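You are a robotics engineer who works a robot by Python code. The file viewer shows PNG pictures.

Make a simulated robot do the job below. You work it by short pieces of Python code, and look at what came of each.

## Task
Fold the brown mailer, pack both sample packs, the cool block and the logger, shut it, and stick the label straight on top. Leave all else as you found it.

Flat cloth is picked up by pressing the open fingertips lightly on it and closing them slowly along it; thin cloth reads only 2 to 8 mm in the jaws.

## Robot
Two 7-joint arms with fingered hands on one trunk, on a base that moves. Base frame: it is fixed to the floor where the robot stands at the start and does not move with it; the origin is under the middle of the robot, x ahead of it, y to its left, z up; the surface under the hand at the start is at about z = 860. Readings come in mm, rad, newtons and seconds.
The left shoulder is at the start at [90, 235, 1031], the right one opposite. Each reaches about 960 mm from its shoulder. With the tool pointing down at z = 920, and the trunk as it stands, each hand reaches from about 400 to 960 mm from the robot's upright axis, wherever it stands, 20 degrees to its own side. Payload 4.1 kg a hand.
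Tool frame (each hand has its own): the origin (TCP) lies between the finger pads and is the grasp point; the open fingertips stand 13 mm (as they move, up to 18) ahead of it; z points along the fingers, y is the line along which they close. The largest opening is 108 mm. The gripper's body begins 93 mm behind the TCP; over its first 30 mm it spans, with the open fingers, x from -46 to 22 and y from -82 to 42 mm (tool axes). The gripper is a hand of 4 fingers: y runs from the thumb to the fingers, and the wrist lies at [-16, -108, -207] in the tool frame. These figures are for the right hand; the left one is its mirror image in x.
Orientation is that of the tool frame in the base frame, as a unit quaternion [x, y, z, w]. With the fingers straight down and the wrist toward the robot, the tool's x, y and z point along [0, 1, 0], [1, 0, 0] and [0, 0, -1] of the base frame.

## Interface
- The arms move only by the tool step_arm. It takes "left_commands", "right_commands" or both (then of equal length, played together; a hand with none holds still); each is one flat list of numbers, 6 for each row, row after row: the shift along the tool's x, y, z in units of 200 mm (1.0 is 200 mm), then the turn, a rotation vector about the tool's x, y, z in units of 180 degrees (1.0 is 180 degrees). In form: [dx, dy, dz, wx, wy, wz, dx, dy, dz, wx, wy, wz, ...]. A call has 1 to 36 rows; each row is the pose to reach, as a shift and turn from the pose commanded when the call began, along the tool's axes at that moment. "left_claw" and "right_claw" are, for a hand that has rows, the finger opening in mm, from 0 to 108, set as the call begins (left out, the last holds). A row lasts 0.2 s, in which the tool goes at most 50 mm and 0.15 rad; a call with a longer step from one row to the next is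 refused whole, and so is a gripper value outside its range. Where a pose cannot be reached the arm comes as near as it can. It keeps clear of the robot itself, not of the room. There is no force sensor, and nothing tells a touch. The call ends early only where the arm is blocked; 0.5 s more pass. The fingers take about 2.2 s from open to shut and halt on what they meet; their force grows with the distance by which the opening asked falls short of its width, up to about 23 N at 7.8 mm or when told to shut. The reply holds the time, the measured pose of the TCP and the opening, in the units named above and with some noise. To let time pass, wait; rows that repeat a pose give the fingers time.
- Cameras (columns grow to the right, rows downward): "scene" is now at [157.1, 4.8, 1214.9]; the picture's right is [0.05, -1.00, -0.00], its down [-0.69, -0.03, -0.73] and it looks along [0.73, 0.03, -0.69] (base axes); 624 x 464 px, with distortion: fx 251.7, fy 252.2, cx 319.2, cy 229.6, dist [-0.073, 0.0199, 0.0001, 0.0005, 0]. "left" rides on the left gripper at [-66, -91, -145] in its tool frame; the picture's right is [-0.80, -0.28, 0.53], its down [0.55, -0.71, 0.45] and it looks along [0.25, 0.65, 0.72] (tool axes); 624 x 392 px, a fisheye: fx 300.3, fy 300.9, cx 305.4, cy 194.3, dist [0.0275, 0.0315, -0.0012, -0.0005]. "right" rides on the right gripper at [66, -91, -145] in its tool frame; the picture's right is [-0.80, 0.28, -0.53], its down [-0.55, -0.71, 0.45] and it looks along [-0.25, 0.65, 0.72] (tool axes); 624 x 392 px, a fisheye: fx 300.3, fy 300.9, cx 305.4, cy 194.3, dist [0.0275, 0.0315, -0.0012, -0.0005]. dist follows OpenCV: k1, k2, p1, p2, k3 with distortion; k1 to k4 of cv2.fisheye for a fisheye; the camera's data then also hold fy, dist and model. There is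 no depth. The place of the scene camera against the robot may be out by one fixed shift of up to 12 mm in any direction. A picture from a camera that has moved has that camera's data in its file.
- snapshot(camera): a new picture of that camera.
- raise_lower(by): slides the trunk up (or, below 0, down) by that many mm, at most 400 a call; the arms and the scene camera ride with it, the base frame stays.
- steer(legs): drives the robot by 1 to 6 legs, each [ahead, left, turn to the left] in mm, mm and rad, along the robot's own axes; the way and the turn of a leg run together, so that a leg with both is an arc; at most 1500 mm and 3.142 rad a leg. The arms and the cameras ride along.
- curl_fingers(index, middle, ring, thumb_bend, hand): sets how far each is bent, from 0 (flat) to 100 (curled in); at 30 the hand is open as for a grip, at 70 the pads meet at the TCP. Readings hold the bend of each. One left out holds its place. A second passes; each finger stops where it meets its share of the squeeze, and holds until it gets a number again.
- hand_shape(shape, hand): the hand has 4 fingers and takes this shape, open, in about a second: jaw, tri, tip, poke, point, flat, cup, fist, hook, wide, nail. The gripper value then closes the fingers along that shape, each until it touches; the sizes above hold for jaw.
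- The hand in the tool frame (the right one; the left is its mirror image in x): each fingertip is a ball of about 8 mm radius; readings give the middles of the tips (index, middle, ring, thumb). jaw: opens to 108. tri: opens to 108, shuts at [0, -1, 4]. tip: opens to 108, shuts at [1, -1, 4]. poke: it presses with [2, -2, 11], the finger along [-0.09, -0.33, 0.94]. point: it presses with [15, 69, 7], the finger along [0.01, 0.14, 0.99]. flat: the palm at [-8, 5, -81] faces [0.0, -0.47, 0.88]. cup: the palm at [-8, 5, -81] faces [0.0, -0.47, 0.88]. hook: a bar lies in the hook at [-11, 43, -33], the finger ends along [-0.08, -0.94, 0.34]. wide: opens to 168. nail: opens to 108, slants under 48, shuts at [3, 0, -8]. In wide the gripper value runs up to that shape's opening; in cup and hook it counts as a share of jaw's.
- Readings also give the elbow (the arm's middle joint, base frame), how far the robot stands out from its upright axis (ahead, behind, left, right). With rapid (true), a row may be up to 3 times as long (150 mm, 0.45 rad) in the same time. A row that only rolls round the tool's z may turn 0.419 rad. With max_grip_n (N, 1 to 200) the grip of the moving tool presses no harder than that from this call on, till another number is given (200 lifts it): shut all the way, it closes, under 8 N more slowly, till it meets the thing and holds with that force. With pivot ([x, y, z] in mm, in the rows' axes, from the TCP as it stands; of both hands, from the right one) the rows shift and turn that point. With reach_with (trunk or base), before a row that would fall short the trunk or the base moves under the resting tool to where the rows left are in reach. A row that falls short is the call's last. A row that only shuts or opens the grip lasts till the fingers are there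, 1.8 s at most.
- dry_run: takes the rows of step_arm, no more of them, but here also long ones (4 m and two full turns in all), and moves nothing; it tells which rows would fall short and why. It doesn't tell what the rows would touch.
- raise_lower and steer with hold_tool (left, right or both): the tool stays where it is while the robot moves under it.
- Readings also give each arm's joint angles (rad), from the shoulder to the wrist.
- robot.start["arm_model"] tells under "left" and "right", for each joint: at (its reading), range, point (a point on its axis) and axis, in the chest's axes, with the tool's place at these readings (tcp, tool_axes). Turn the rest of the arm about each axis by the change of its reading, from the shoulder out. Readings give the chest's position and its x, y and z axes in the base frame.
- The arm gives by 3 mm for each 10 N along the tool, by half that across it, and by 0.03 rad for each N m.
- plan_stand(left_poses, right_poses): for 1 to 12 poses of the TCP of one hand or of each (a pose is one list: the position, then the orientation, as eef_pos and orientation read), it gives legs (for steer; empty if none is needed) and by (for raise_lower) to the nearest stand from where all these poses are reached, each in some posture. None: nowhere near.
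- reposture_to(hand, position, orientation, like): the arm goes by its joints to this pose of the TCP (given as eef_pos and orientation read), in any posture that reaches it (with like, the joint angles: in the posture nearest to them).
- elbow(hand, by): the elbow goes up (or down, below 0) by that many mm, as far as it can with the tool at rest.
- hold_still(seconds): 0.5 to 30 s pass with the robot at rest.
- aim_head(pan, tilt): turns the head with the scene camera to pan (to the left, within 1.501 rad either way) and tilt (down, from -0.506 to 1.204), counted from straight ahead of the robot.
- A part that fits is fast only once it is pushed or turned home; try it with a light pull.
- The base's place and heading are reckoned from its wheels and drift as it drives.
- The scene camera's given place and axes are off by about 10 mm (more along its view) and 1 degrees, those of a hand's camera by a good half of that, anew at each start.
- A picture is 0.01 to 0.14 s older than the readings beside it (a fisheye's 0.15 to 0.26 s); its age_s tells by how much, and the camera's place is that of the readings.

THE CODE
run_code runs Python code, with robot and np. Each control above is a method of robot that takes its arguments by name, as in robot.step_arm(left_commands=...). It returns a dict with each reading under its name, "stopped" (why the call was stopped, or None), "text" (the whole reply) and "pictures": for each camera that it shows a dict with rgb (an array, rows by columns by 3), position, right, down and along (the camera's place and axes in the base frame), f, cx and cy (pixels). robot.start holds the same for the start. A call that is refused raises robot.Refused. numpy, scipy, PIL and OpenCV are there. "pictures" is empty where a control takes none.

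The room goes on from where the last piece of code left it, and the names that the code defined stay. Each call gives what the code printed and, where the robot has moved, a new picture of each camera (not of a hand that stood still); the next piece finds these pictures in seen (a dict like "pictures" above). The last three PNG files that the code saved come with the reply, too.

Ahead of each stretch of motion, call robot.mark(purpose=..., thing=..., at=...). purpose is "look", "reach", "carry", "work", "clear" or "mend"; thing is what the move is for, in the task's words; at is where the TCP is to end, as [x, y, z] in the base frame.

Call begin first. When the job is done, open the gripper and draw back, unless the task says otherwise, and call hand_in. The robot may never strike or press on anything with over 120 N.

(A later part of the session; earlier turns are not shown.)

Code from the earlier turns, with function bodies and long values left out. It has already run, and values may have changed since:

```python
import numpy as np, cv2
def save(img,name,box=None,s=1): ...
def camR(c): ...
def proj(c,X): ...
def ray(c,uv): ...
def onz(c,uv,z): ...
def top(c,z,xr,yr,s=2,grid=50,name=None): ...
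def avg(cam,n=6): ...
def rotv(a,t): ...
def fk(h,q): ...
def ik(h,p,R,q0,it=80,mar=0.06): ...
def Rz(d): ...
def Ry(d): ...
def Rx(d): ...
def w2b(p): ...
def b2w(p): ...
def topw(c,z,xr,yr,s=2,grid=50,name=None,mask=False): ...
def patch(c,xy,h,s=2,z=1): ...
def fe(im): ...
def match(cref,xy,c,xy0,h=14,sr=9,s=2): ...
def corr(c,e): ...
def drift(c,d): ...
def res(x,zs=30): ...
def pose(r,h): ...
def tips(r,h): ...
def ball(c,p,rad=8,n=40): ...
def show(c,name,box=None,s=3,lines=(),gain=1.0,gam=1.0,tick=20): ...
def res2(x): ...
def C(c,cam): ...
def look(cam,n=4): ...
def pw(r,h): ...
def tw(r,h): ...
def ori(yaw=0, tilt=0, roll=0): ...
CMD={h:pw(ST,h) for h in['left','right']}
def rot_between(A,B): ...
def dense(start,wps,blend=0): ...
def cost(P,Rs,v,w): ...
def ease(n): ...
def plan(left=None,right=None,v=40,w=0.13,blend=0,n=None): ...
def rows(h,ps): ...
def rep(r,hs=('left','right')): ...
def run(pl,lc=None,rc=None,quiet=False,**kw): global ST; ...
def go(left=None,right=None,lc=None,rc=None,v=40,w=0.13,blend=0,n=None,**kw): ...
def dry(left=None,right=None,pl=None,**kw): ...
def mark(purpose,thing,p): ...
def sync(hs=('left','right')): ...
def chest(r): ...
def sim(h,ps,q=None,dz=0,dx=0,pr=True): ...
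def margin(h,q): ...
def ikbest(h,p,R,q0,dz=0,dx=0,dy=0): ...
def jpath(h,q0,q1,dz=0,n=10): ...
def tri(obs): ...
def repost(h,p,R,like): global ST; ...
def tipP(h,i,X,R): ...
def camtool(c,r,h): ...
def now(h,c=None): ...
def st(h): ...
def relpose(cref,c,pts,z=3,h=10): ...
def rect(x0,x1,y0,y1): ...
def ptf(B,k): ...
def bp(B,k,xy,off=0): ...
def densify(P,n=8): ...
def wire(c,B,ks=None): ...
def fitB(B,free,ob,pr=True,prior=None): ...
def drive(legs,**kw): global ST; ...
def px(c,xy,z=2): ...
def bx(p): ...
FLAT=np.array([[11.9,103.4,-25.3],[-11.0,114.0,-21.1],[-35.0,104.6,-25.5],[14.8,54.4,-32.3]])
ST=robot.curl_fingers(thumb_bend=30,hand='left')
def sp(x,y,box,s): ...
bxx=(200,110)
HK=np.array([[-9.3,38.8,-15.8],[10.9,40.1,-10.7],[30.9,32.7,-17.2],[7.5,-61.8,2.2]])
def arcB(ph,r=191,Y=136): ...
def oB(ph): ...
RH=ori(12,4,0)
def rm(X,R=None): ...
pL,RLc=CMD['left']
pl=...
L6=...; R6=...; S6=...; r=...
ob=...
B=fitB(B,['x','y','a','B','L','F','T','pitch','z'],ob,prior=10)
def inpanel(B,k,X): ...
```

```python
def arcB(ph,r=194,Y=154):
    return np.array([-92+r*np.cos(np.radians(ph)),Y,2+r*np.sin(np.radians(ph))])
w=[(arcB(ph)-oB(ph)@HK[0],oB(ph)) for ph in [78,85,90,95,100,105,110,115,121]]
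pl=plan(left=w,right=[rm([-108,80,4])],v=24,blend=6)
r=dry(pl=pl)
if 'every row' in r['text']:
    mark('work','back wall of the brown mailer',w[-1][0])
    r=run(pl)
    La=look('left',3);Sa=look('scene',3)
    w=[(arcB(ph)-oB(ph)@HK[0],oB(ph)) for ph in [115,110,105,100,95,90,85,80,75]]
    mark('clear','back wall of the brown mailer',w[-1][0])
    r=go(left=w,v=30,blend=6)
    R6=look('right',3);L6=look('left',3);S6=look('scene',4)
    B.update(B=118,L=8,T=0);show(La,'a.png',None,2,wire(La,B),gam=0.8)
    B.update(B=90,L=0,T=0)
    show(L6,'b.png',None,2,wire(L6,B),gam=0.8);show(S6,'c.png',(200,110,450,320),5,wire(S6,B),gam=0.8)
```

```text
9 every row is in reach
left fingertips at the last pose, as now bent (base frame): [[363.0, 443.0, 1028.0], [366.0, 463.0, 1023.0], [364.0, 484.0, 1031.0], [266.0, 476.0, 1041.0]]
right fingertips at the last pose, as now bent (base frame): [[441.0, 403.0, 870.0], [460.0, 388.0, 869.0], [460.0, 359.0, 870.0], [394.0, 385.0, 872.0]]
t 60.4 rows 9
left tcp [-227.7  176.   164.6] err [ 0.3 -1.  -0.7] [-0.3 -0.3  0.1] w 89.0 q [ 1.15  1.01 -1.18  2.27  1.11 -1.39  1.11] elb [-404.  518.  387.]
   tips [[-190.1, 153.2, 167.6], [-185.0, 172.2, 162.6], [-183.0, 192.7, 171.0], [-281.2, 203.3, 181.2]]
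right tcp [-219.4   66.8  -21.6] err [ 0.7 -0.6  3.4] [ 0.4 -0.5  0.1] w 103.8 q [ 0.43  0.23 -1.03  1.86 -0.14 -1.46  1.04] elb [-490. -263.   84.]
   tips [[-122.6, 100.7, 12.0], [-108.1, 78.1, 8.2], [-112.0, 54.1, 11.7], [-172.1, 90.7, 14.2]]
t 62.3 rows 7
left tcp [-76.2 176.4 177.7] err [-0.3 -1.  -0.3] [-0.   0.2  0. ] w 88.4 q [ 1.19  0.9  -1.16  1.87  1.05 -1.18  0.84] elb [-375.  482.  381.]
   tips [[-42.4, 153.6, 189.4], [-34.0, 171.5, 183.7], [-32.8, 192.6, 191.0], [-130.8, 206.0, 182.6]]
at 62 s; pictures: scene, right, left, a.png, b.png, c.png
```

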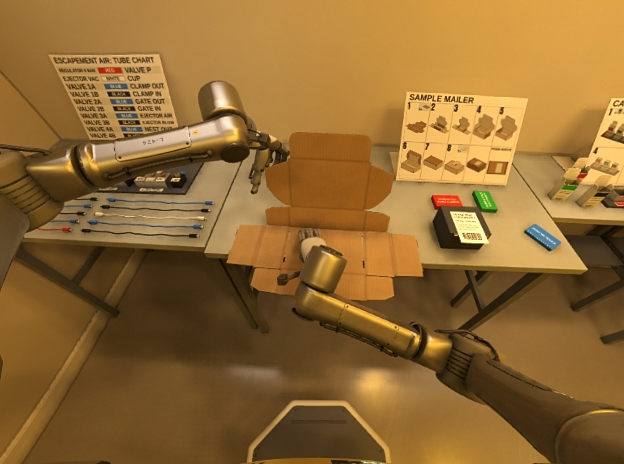

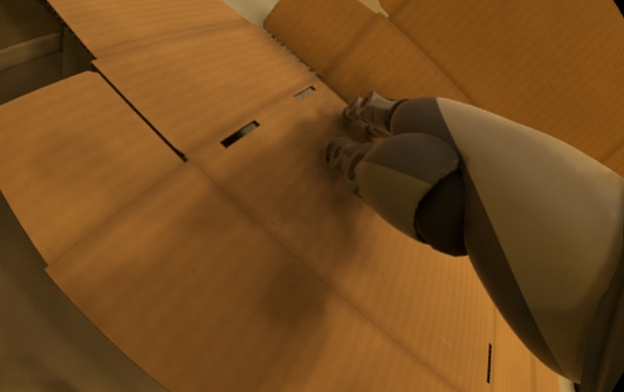

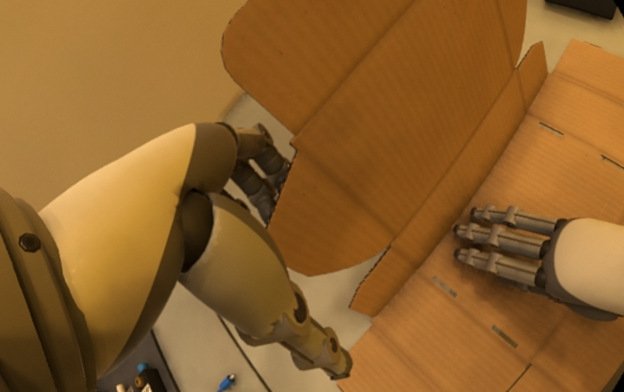

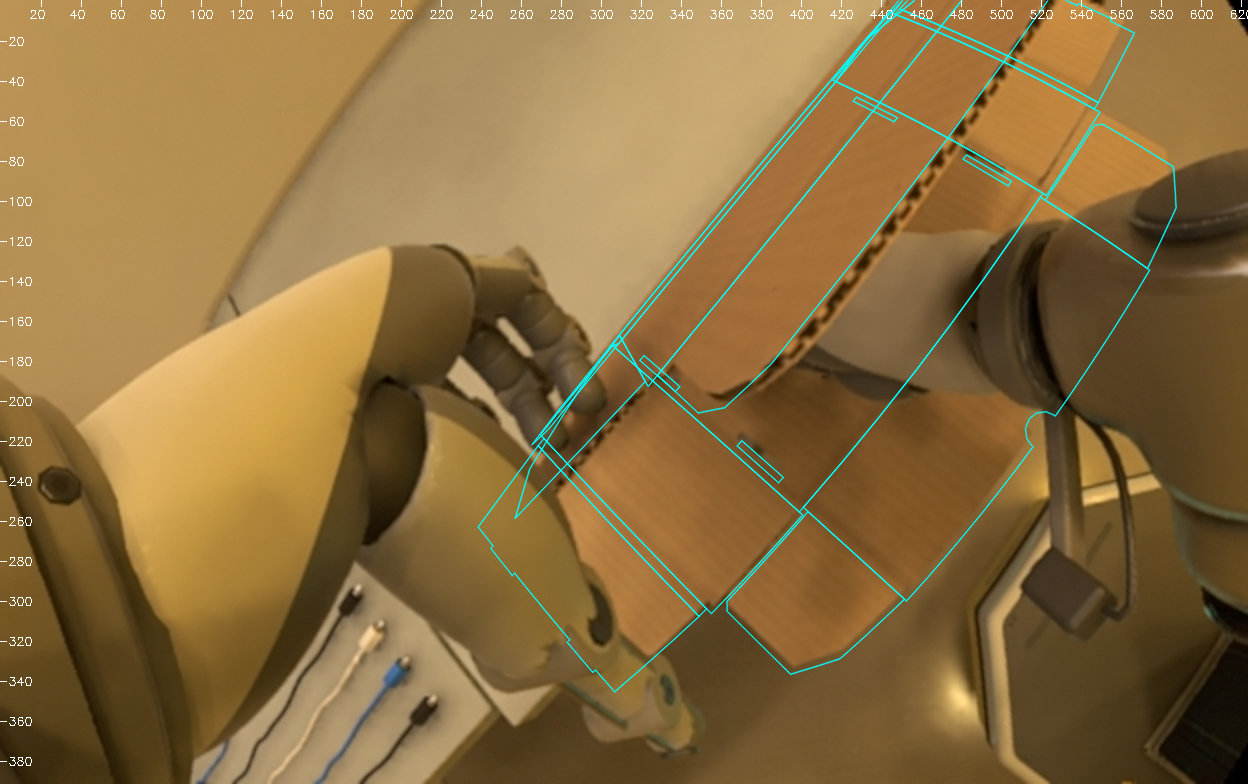

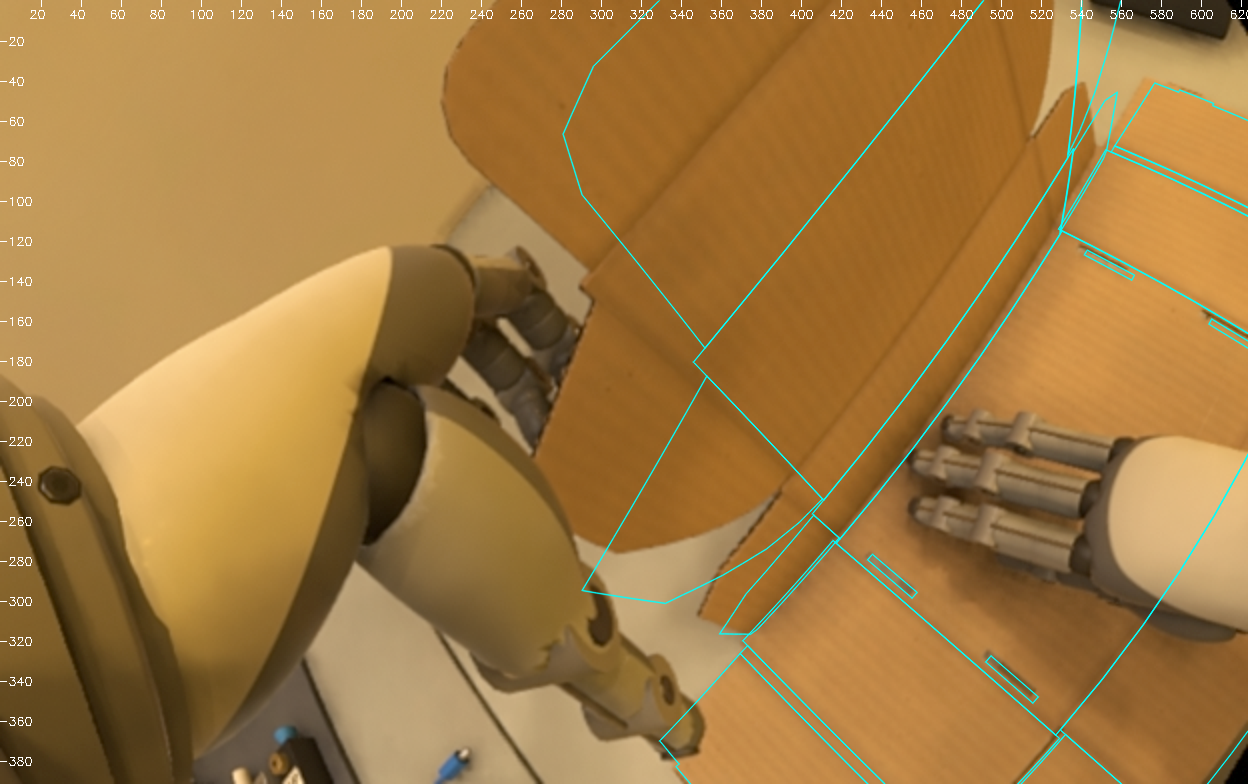

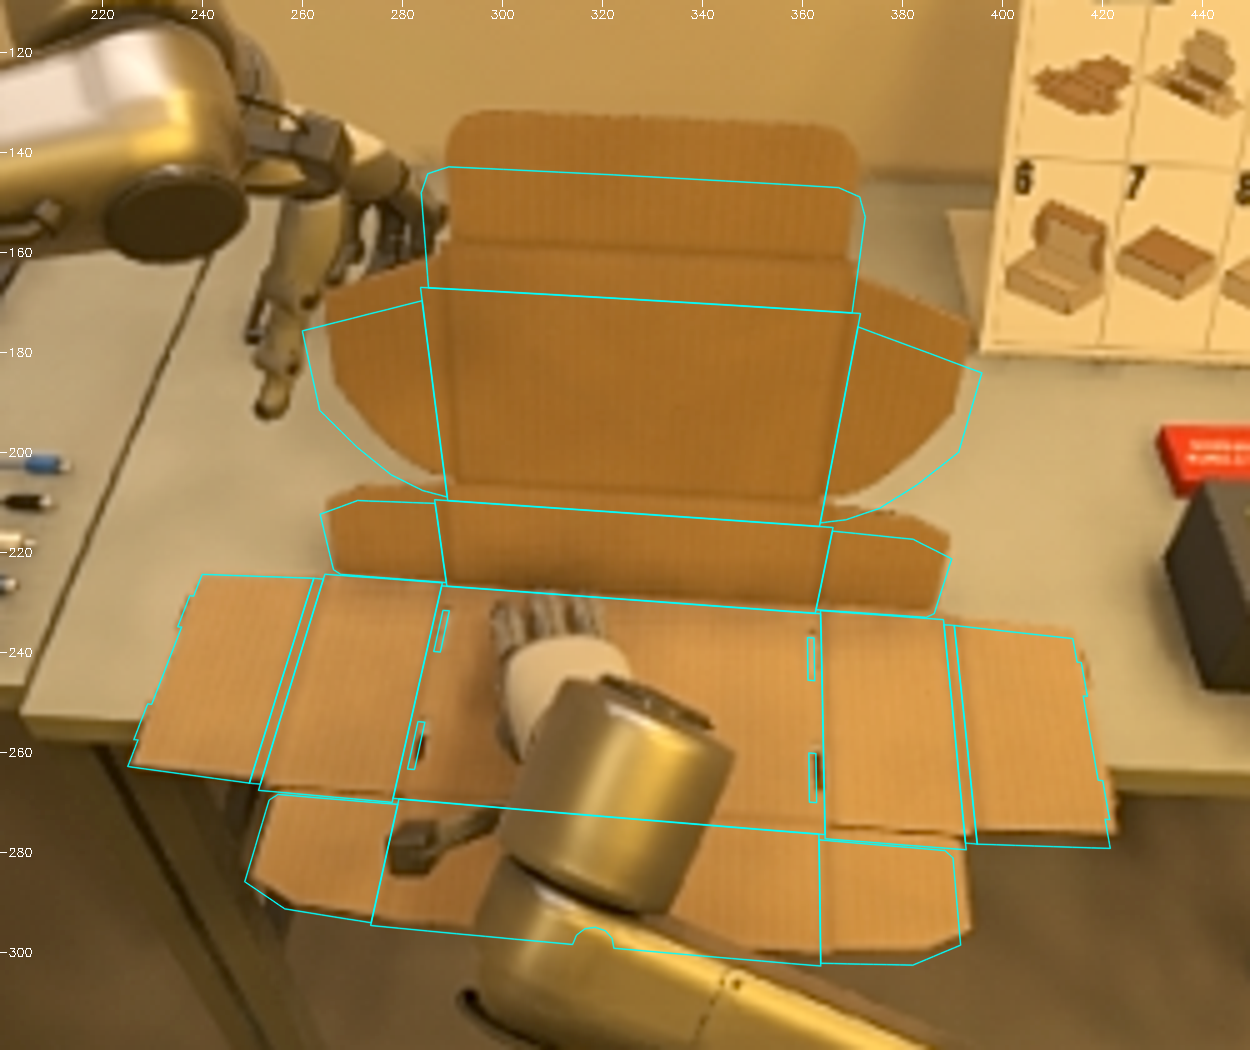

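```python
ob=[(L6,'L',(303,107),(289,143)),(L6,'L',(154,107),(390,245)),(L6,'T',(366,97),(221,51)),(L6,'base',(41.5,111.7),(444,286.5)),(L6,'base',(-41.5,111.7),(504,336)),(L6,'base',(41.5,-111.7),(551,128)),(L6,'Ir',(72,-271.8),(571,39)),(L6,'EBl',(135,186),(348,307)),(L6,'EBr',(135,-186),(541,41)),
(R6,'F',(-152.5,114.7),(46,268)),(R6,'base',(41.5,111.7),(304,92)),(R6,'base',(-41.5,111.7),(240,134)),(R6,'Sl',(-79.5,193.5),(91,62)),(R6,'B',(154,114.7),(378,12)),
(S6,'Ir',(-72,-271.8),sp(1117,831,bxx,5)),(S6,'Il',(-72,271.8),sp(132,763,bxx,5)),(S6,'Wr',(272,-172),sp(967,324,bxx,5)),(S6,'L',(303,-107),sp(850,260,bxx,5)),(S6,'T',(370,0),sp(655,116,bxx,5)),(S6,'EBr',(135,-186),sp(950,537,bxx,5)),(S6,'EBl',(135,186),sp(325,498,bxx,5))]
B.update(B=75,L=4)
B=fitB(B,['x','y','a','B','L','F','T','pitch','z'],ob,prior=10)
print(inpanel(B,'L',tw(ST,'left')),ST['left_fingertips'])
show(L6,'b.png',(180,60,420,320),4,[],gam=0.6);show(R6,'a.png',None,2.2,wire(R6,B),gam=0.7);
```

```text
{'x': -170.6, 'y': 26.3, 'a': -1.5, 'B': 75.2, 'L': 4.0, 'F': 0.3, 'T': 4.7, 'pitch': -0.0, 'z': 1.8} res [ 0.8 -0.7  4.1 -8.3 -0.5  0.9  0.2 -0.4  0.8  0.5 -1.3  1.6 -0.1  0.2  1.5 -1.  -0.3  0.5  0.5 -0.2  0.5  0.1 -0.4 -1.  -0.9  0.   2.3 -0.6 -1.2  0.8 -0.1  1.   0.1
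 -0.6  0.4 -0.2 -1.5  1.3 -0.7 -0.5  0.1  0.2]
[[270.39 130.71  -6.29]
 [266.28 148.89 -15.16]
 [273.54 169.95 -14.4 ]
 [246.85 180.74  80.6 ]] [[-8.9, 38.2, -16.2], [10.9, 40.1, -10.7], [30.9, 32.7, -17.2], [7.5, -61.8, 2.2]]
at 62 s; pictures: b.png, a.png
```

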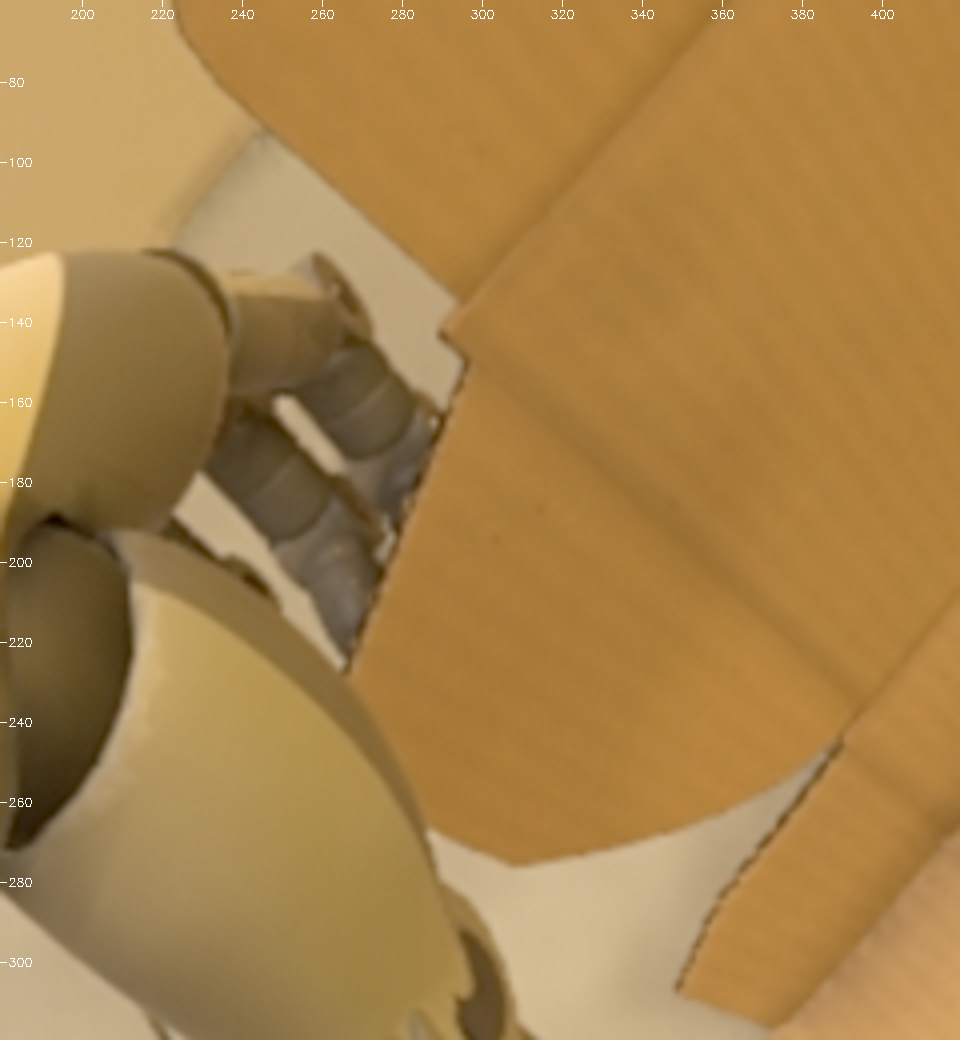

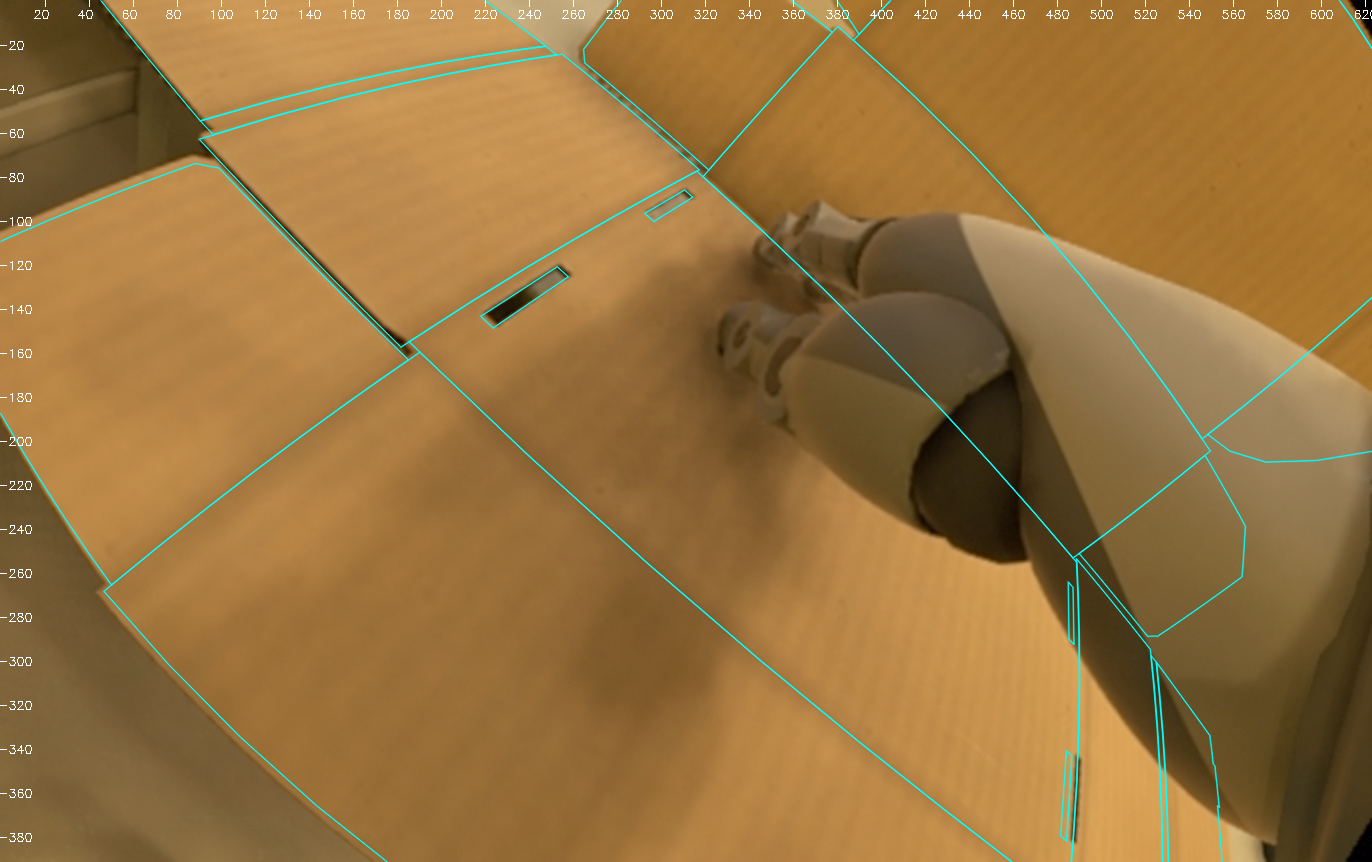

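```python
w=[(arcB(ph,r=r_)-oB(ph)@HK[0],oB(ph)) for ph,r_ in [(70,194),(65,194),(60,194),(55,194),(50,194),(46,194)]]
mark('clear','back wall of the brown mailer',w[-1][0])
r=go(left=w,v=26,blend=6)
R6=look('right',3);L6=look('left',3);S6=look('scene',4)
B.update(B=55,L=0,T=0)
show(L6,'b.png',None,2,wire(L6,B),gam=0.8);show(S6,'c.png',(200,110,450,320),5,wire(S6,B),gam=0.8);show(R6,'a.png',None,2,wire(R6,B),gam=0.7);
```

```text
t 63.8 rows 5
left tcp [ 10.5 177.7 124.8] err [-0.5 -0.3 -1. ] [-0.1 -0.2  0. ] w 88.3 q [ 1.15  0.76 -1.18  1.54  0.97 -0.93  0.66] elb [-360.  446.  344.]
   tips [[41.9, 154.4, 141.2], [51.5, 171.8, 135.7], [52.7, 193.1, 142.1], [-43.2, 209.3, 122.3]]
at 64 s; pictures: scene, left, b.png, c.png, a.png
```

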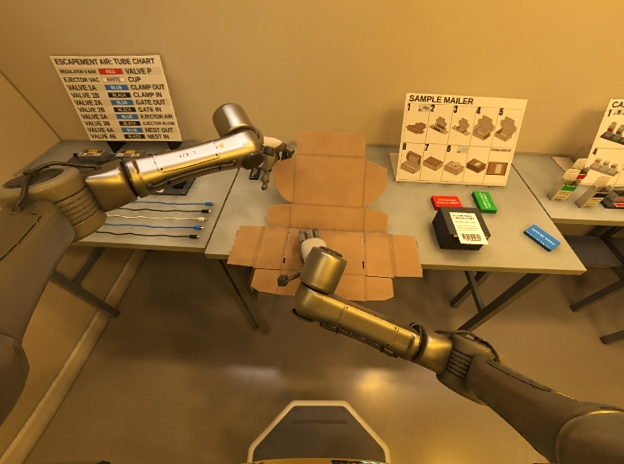

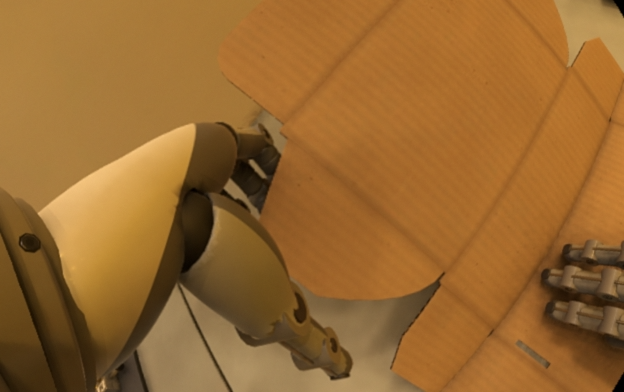

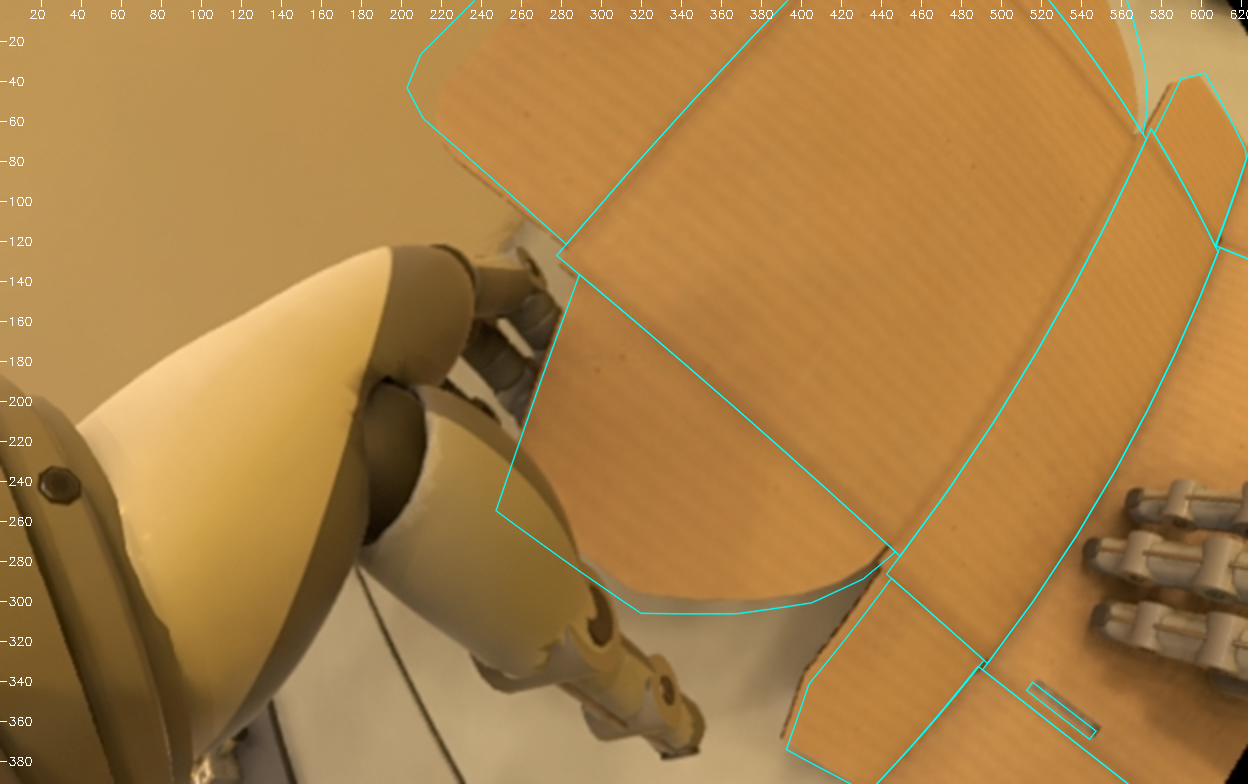

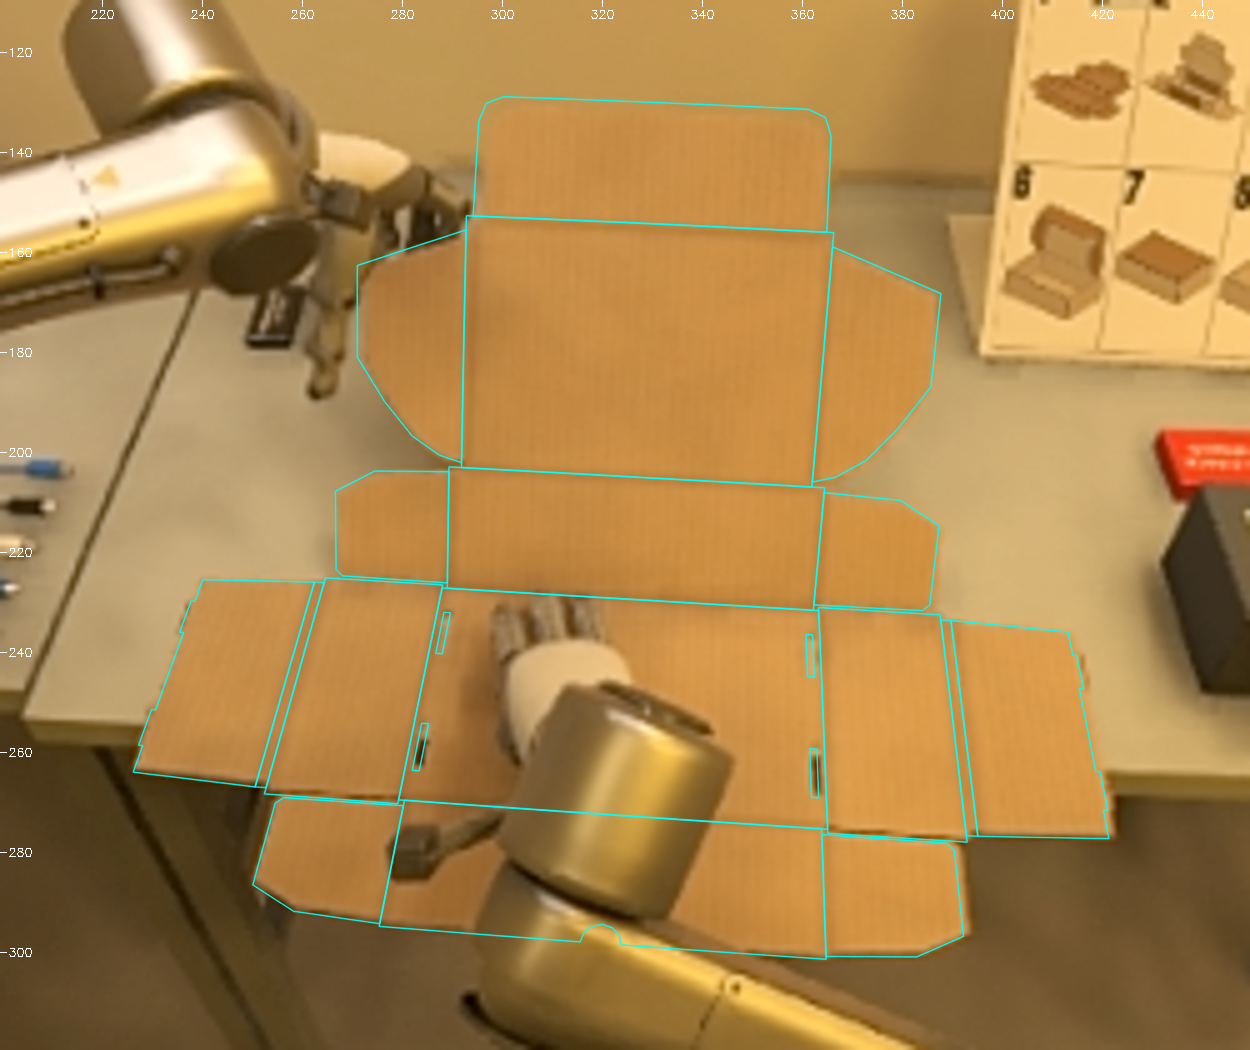

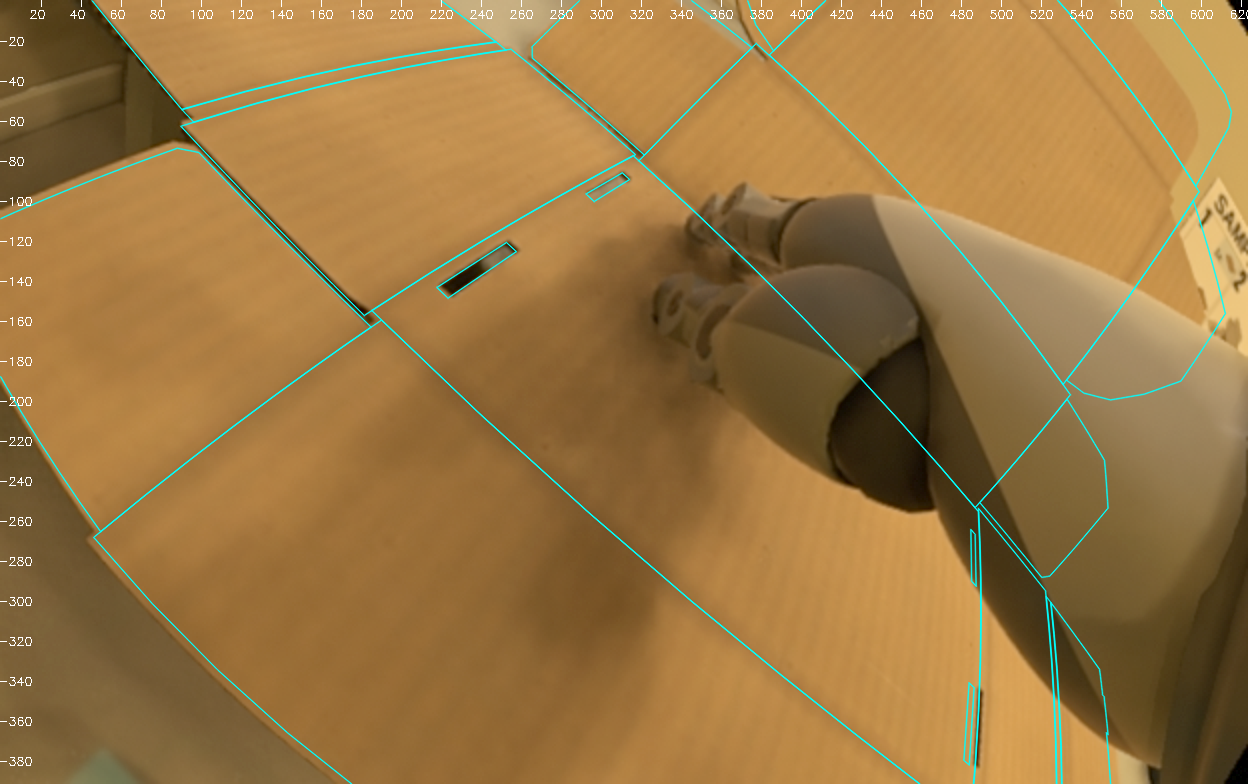

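```python
ob=[(L6,'L',(303,107),(280,132)),(L6,'L',(154,107),(443,272)),(L6,'T',(366,97),(219,57)),(L6,'base',(41.5,111.7),(532,354)),(L6,'EBl',(135,186),(390,369)),(L6,'EBr',(135,-186),(599,37)),(L6,'L',(154,-107),(568,67)),
(R6,'F',(-152.5,114.7),(45,269)),(R6,'base',(41.5,111.7),(304,92)),(R6,'base',(-41.5,111.7),(239,134)),(R6,'B',(154,114.7),(376,23)),(R6,'L',(303,-107),(585,99)),
(S6,'Ir',(-72,-271.8),sp(1114,838,bxx,5)),(S6,'Il',(-72,271.8),sp(134,771,bxx,5))]
B=fitB(B,['x','y','a','B','L','T'],ob,prior=10)
print(inpanel(B,'L',tw(ST,'left')),ST['left_fingertips'])
```

```text
{'x': -171.7, 'y': 25.6, 'a': -1.8, 'B': 48.7, 'L': 0.5, 'T': 3.3} res [-0.8 -1.   2.3  1.1 -5.4  0.6 -0.7  0.4  1.1 -0.2  0.2  0.6 -0.5  4.  -0.1 -0.2  0.9  1.1  0.5 -0.   0.5  2.9 -0.2  0.8 -0.7  0.7 -0.1  0.1]
[[269.   135.33  -8.64]
 [270.78 153.   -19.14]
 [276.   174.34 -15.32]
 [198.08 187.55  44.75]] [[-8.9, 38.2, -16.2], [10.9, 40.1, -10.7], [30.9, 32.7, -17.2], [7.5, -61.8, 2.2]]
at 64 s; pictures: none, as the robot has not moved
```

```python
def bo(yaw=0,tilt=0,roll=0): return ori(yaw+B['a'],tilt,roll)
def at(v,X,R): return (bx(X)-R@np.array(v,float),R)
THB=HK[3]
RH=bo(88,6,2)
wl=[(arcB(38)-oB(38)@HK[0],oB(38)),(arcB(30,Y=170)-oB(30)@HK[0],oB(30)),(arcB(27,r=200,Y=228)-ori(-20,3)@HK[0],ori(-20,3)),at(THB,[40,245,110],bo(-12,8)),at(THB,[-120,150,90],bo(-3,25)),at(THB,[-178,45,25],bo(0,42)),at(THB,[-176,34,-22],bo(0,44)),at(THB,[-152,32,-22],bo(0,44))]
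wr=[(CMD['right'][0]+[-8,-5,22],CMD['right'][1]),at(FLAT[1],[5,-5,30],bo(60,5,1)),at(FLAT[1],[-12,-15,18],RH),at(FLAT[1],[-12,-15,4],RH)]
def thF(th,r=64,off=9.5,Y=32):
    t=np.radians(th);return [-77-r*np.cos(t)-off*np.sin(t),Y,2+r*np.sin(t)-off*np.cos(t)]
def oF(th): return bo(np.interp(th,[0,90,150],[0,5,14]),np.interp(th,[-10,50,90,175],[44,15,8,15]))
wf=[at(THB,thF(th),oF(th)) for th in range(-10,176,10)]
pl=plan(left=wl,v=42,blend=16);N=len(pl['left'])
pr=plan(right=wr,v=30,blend=10,n=N-4)['right'];pl['right']=[CMD['right']]*(N-len(pr))+pr
r=dry(pl=pl)
q,_=sim('left',pl['left']);sim('left',wf,q)
dry(left=wl+wf,v=50);
```

```text
17 every row is in reach
left fingertips at the last pose, as now bent (base frame): [[313.0, 322.0, 921.0], [314.0, 342.0, 918.0], [302.0, 360.0, 917.0], [252.0, 328.0, 838.0]]
right fingertips at the last pose, as now bent (base frame): [[374.0, 290.0, 870.0], [397.0, 304.0, 866.0], [422.0, 296.0, 869.0], [379.0, 240.0, 869.0]]
left worst 0.3 q [ 0.37  0.49 -1.45  1.92 -1.01 -1.43  1.66] elbow [-553.  405.   96.]
left worst 0.3 q [ 0.64  0.31 -1.06  1.76 -0.18 -1.58  1.37] elbow [-447.  330.  132.]
22 left hand would fall short: row 12, 13, 14, 15, 16, 17, 18, 19, 20, 21, 22 (row 12: the arm would meet the other arm; short by 27.0 mm and 0.07 rad; the last pose is in reach with the trunk moved by -100.0 mm; with reach_with the robot looks for a place from which the rows are in reach)
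left fingertips at the last pose, as now bent (base frame): [[478.0, 370.0, 926.0], [473.0, 389.0, 921.0], [457.0, 405.0, 925.0], [387.0, 349.0, 883.0]]
at 64 s; pictures: scene
```

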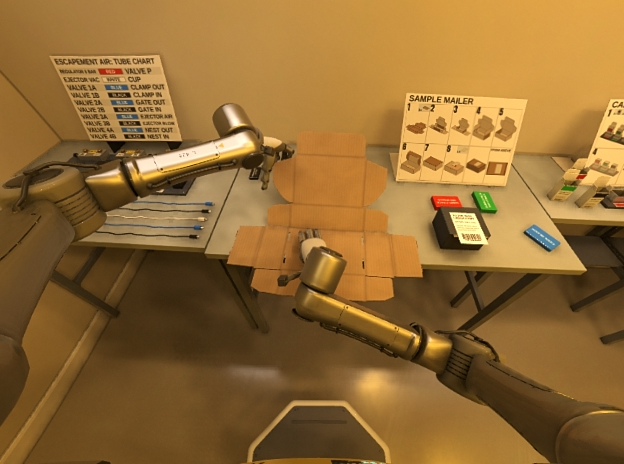

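```python
mark('reach','front wall of the brown mailer',wl[-1][0])
r=run(pl)
R6=look('right',3);L6=look('left',3);S6=look('scene',4)
B.update(B=35,L=0,T=0)
show(L6,'b.png',None,2,wire(L6,B),gam=0.8);show(S6,'c.png',(200,110,450,320),5,wire(S6,B),gam=0.8);show(R6,'a.png',None,2,wire(R6,B),gam=0.7);
```

```text
t 68.5 rows 17
left tcp [-277.    51.6   23.5] err [ 2.9 -1.9  1. ] [ 0.   0.  -0.1] w 88.3 q [ 0.37  0.48 -1.44  1.93 -1.01 -1.43  1.64] elb [-560.  402.   89.]
   tips [[-261.0, 42.1, 61.7], [-255.2, 61.8, 59.0], [-264.4, 82.1, 58.6], [-319.7, 60.5, -21.0]]
right tcp [-204.  -101.8  -25.2] err [-0.8 -2.6  3.3] [0.9 0.2 0. ] w 103.8 q [ 0.78  0.95 -1.14  1.86  1.58 -0.72 -0.66] elb [-414. -475.  274.]
   tips [[-209.4, -1.0, 12.8], [-185.0, 8.7, 9.9], [-161.7, -3.3, 11.0], [-214.5, -50.3, 13.1]]
at 68 s; pictures: scene, right, left, b.png, c.png, a.png
```

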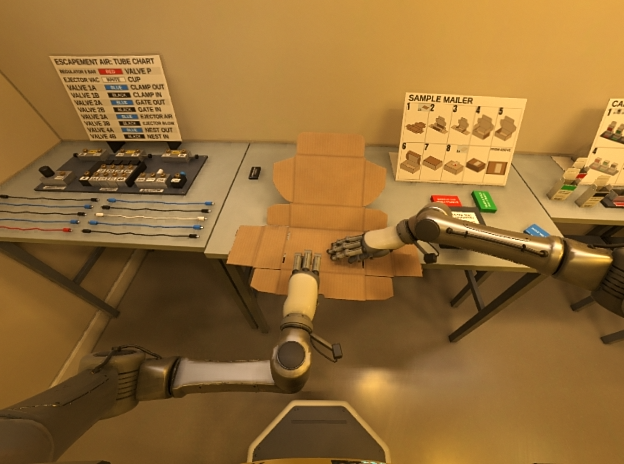

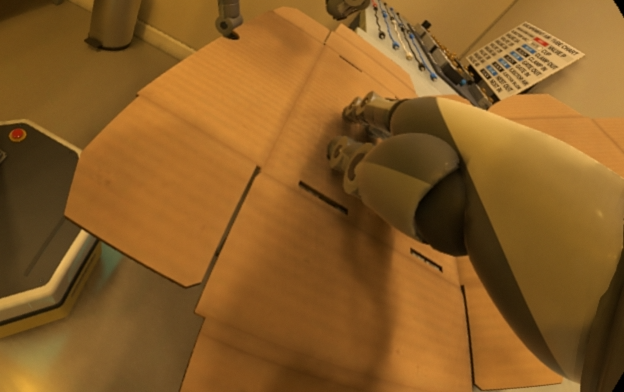

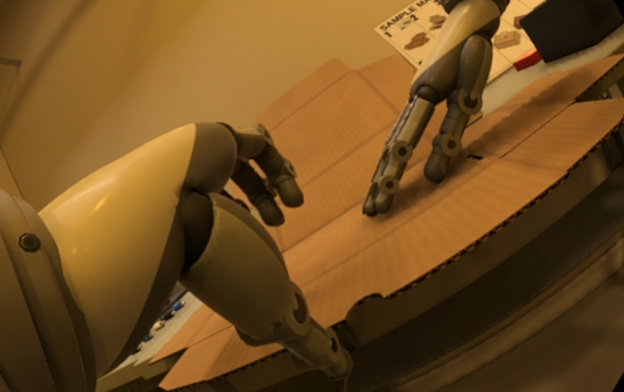

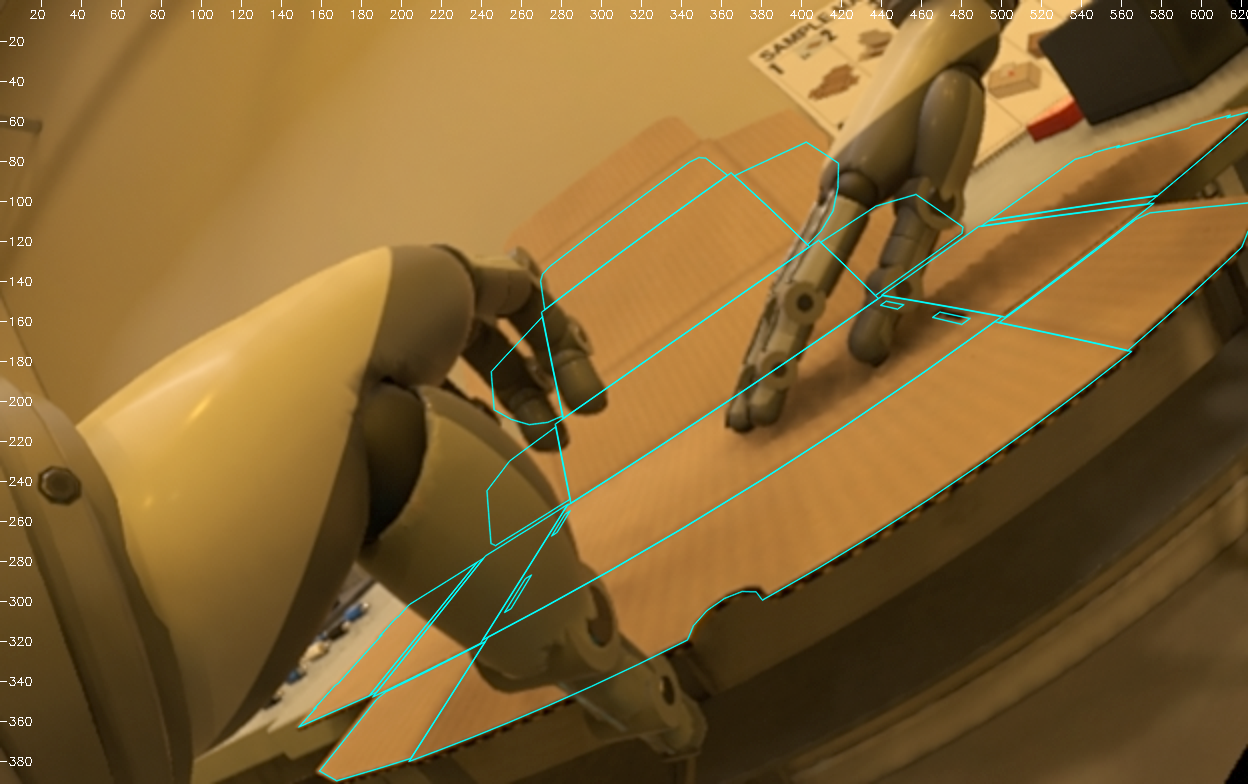

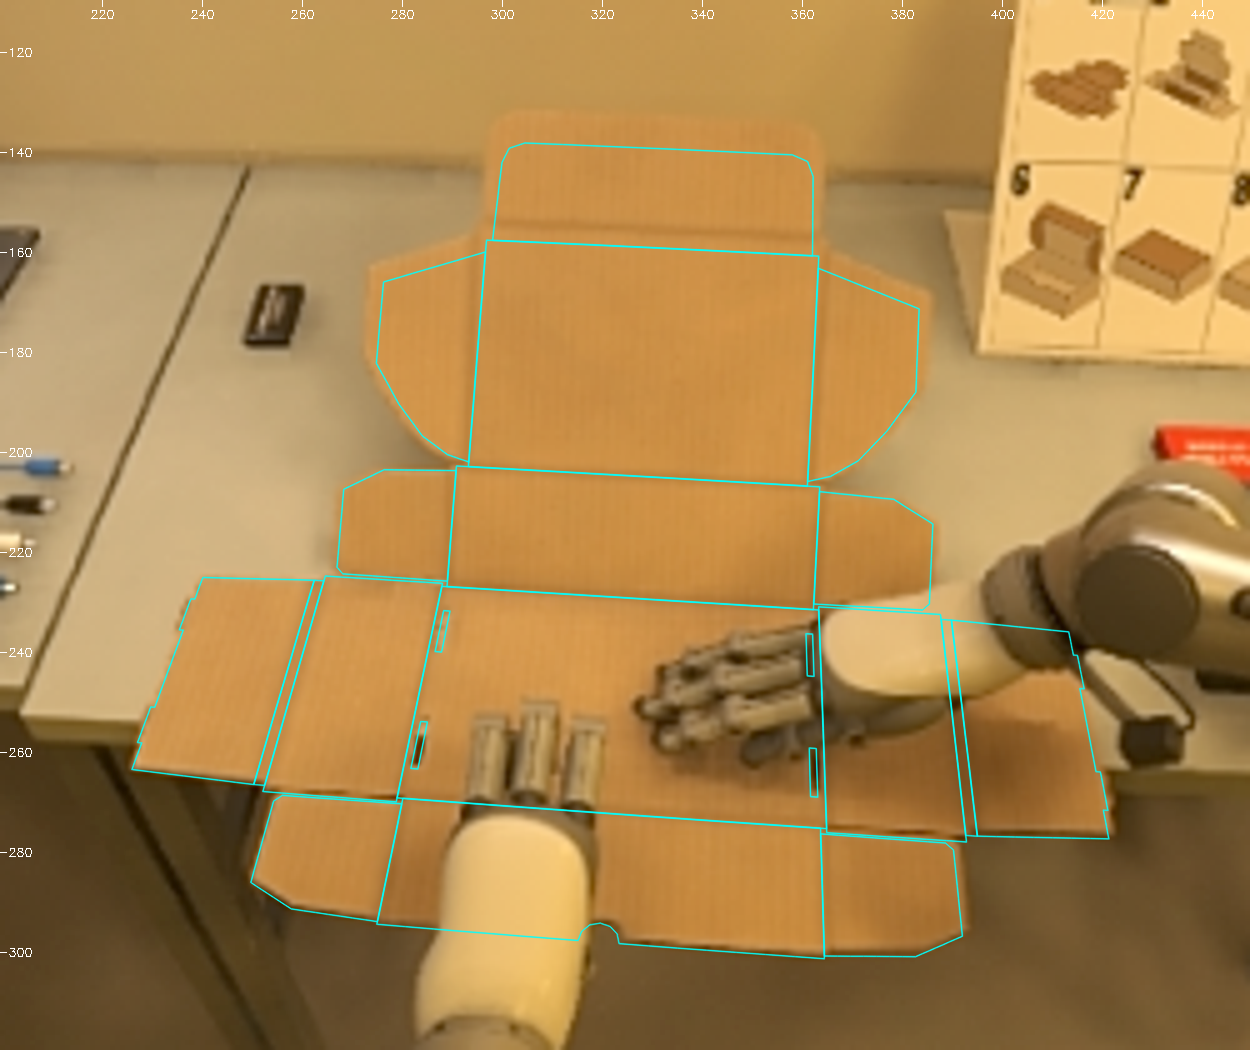

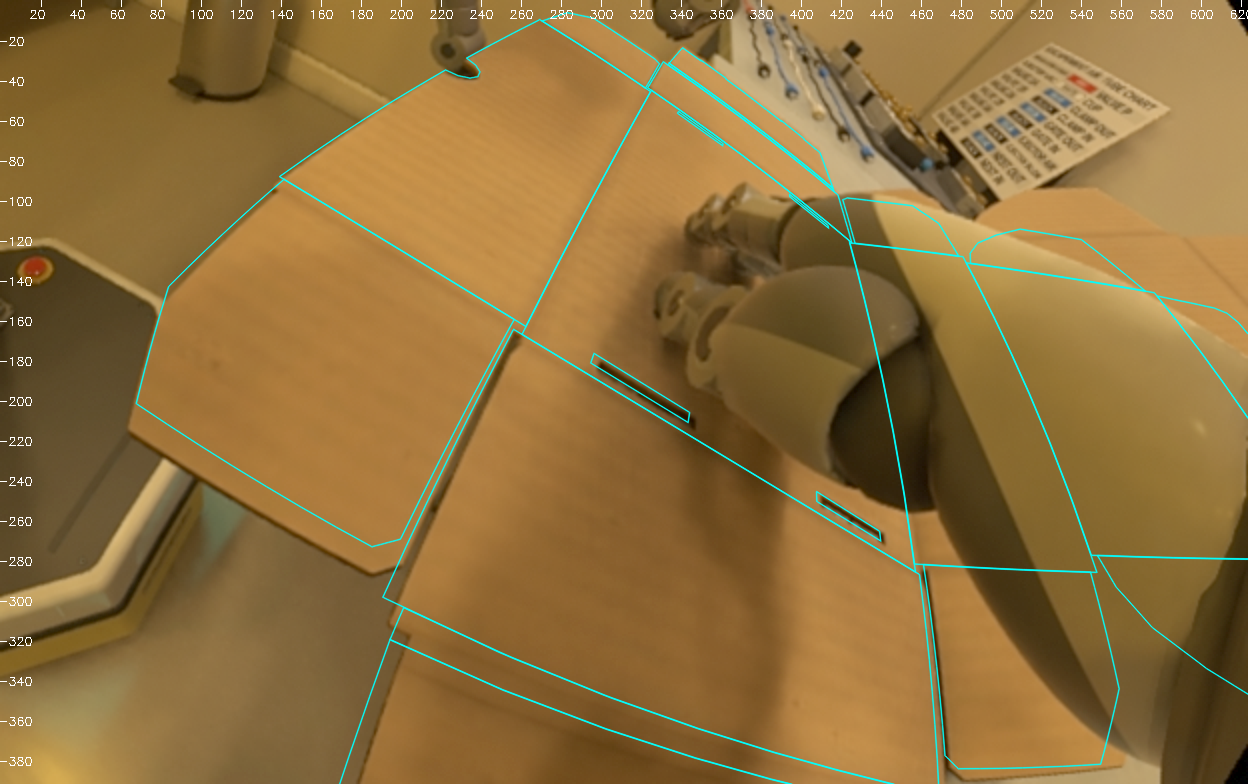

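```python
RH=bo(88,9,2)
wr=[at(FLAT[1],[-6,-15,17],RH),at(FLAT[1],[42,-15,17],RH),at(FLAT[1],[46,-15,2],RH)]
mark('work','base of the brown mailer',wr[-1][0])
r=go(right=wr,v=25,blend=8)
wf=[at(THB,thF(th),oF(th)) for th in list(range(-10,171,10))+[177]]
pl=plan(left=wf,v=16,blend=4)
r=dry(pl=pl)
if 'every row' in r['text']:
    mark('work','front wall of the brown mailer',wf[-1][0])
    r=run(pl)
    R6=look('right',3);L6=look('left',3);S6=look('scene',4)
    B.update(B=45,F=172)
    show(L6,'b.png',None,2,wire(L6,B),gam=0.8);show(S6,'c.png',(200,110,450,320),5,wire(S6,B),gam=0.8);show(R6,'a.png',None,2,wire(R6,B),gam=0.7)
```

```text
t 69.6 rows 3
right tcp [-145.  -100.9  -32. ] err [ 0.1 -1.8  4.3] [ 1.2 -0.1  0.4] w 103.8 q [ 0.81  0.85 -1.07  1.6   1.8  -0.8  -0.93] elb [-395. -442.  267.]
   tips [[-151.4, -2.5, 11.7], [-127.1, 8.0, 10.5], [-103.6, -4.4, 10.2], [-156.2, -49.7, 13.6]]
16 every row is in reach
left fingertips at the last pose, as now bent (base frame): [[480.0, 370.0, 919.0], [474.0, 389.0, 914.0], [459.0, 405.0, 918.0], [389.0, 349.0, 875.0]]
t 73.3 rows 16
left tcp [-127.7   60.3   45.4] err [-2.9 -3.  12.4] [-0.5  2.9 -0.4] w 98.5 q [ 0.65  0.29 -1.02  1.77 -0.13 -1.6   1.33] elb [-442.  320.  134.]
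   tips [[-92.7, 58.4, 69.2], [-93.8, 78.4, 64.3], [-106.3, 96.2, 69.1], [-199.4, 54.5, 32.6]]
at 73 s; pictures: scene, right, left, b.png, c.png, a.png
```

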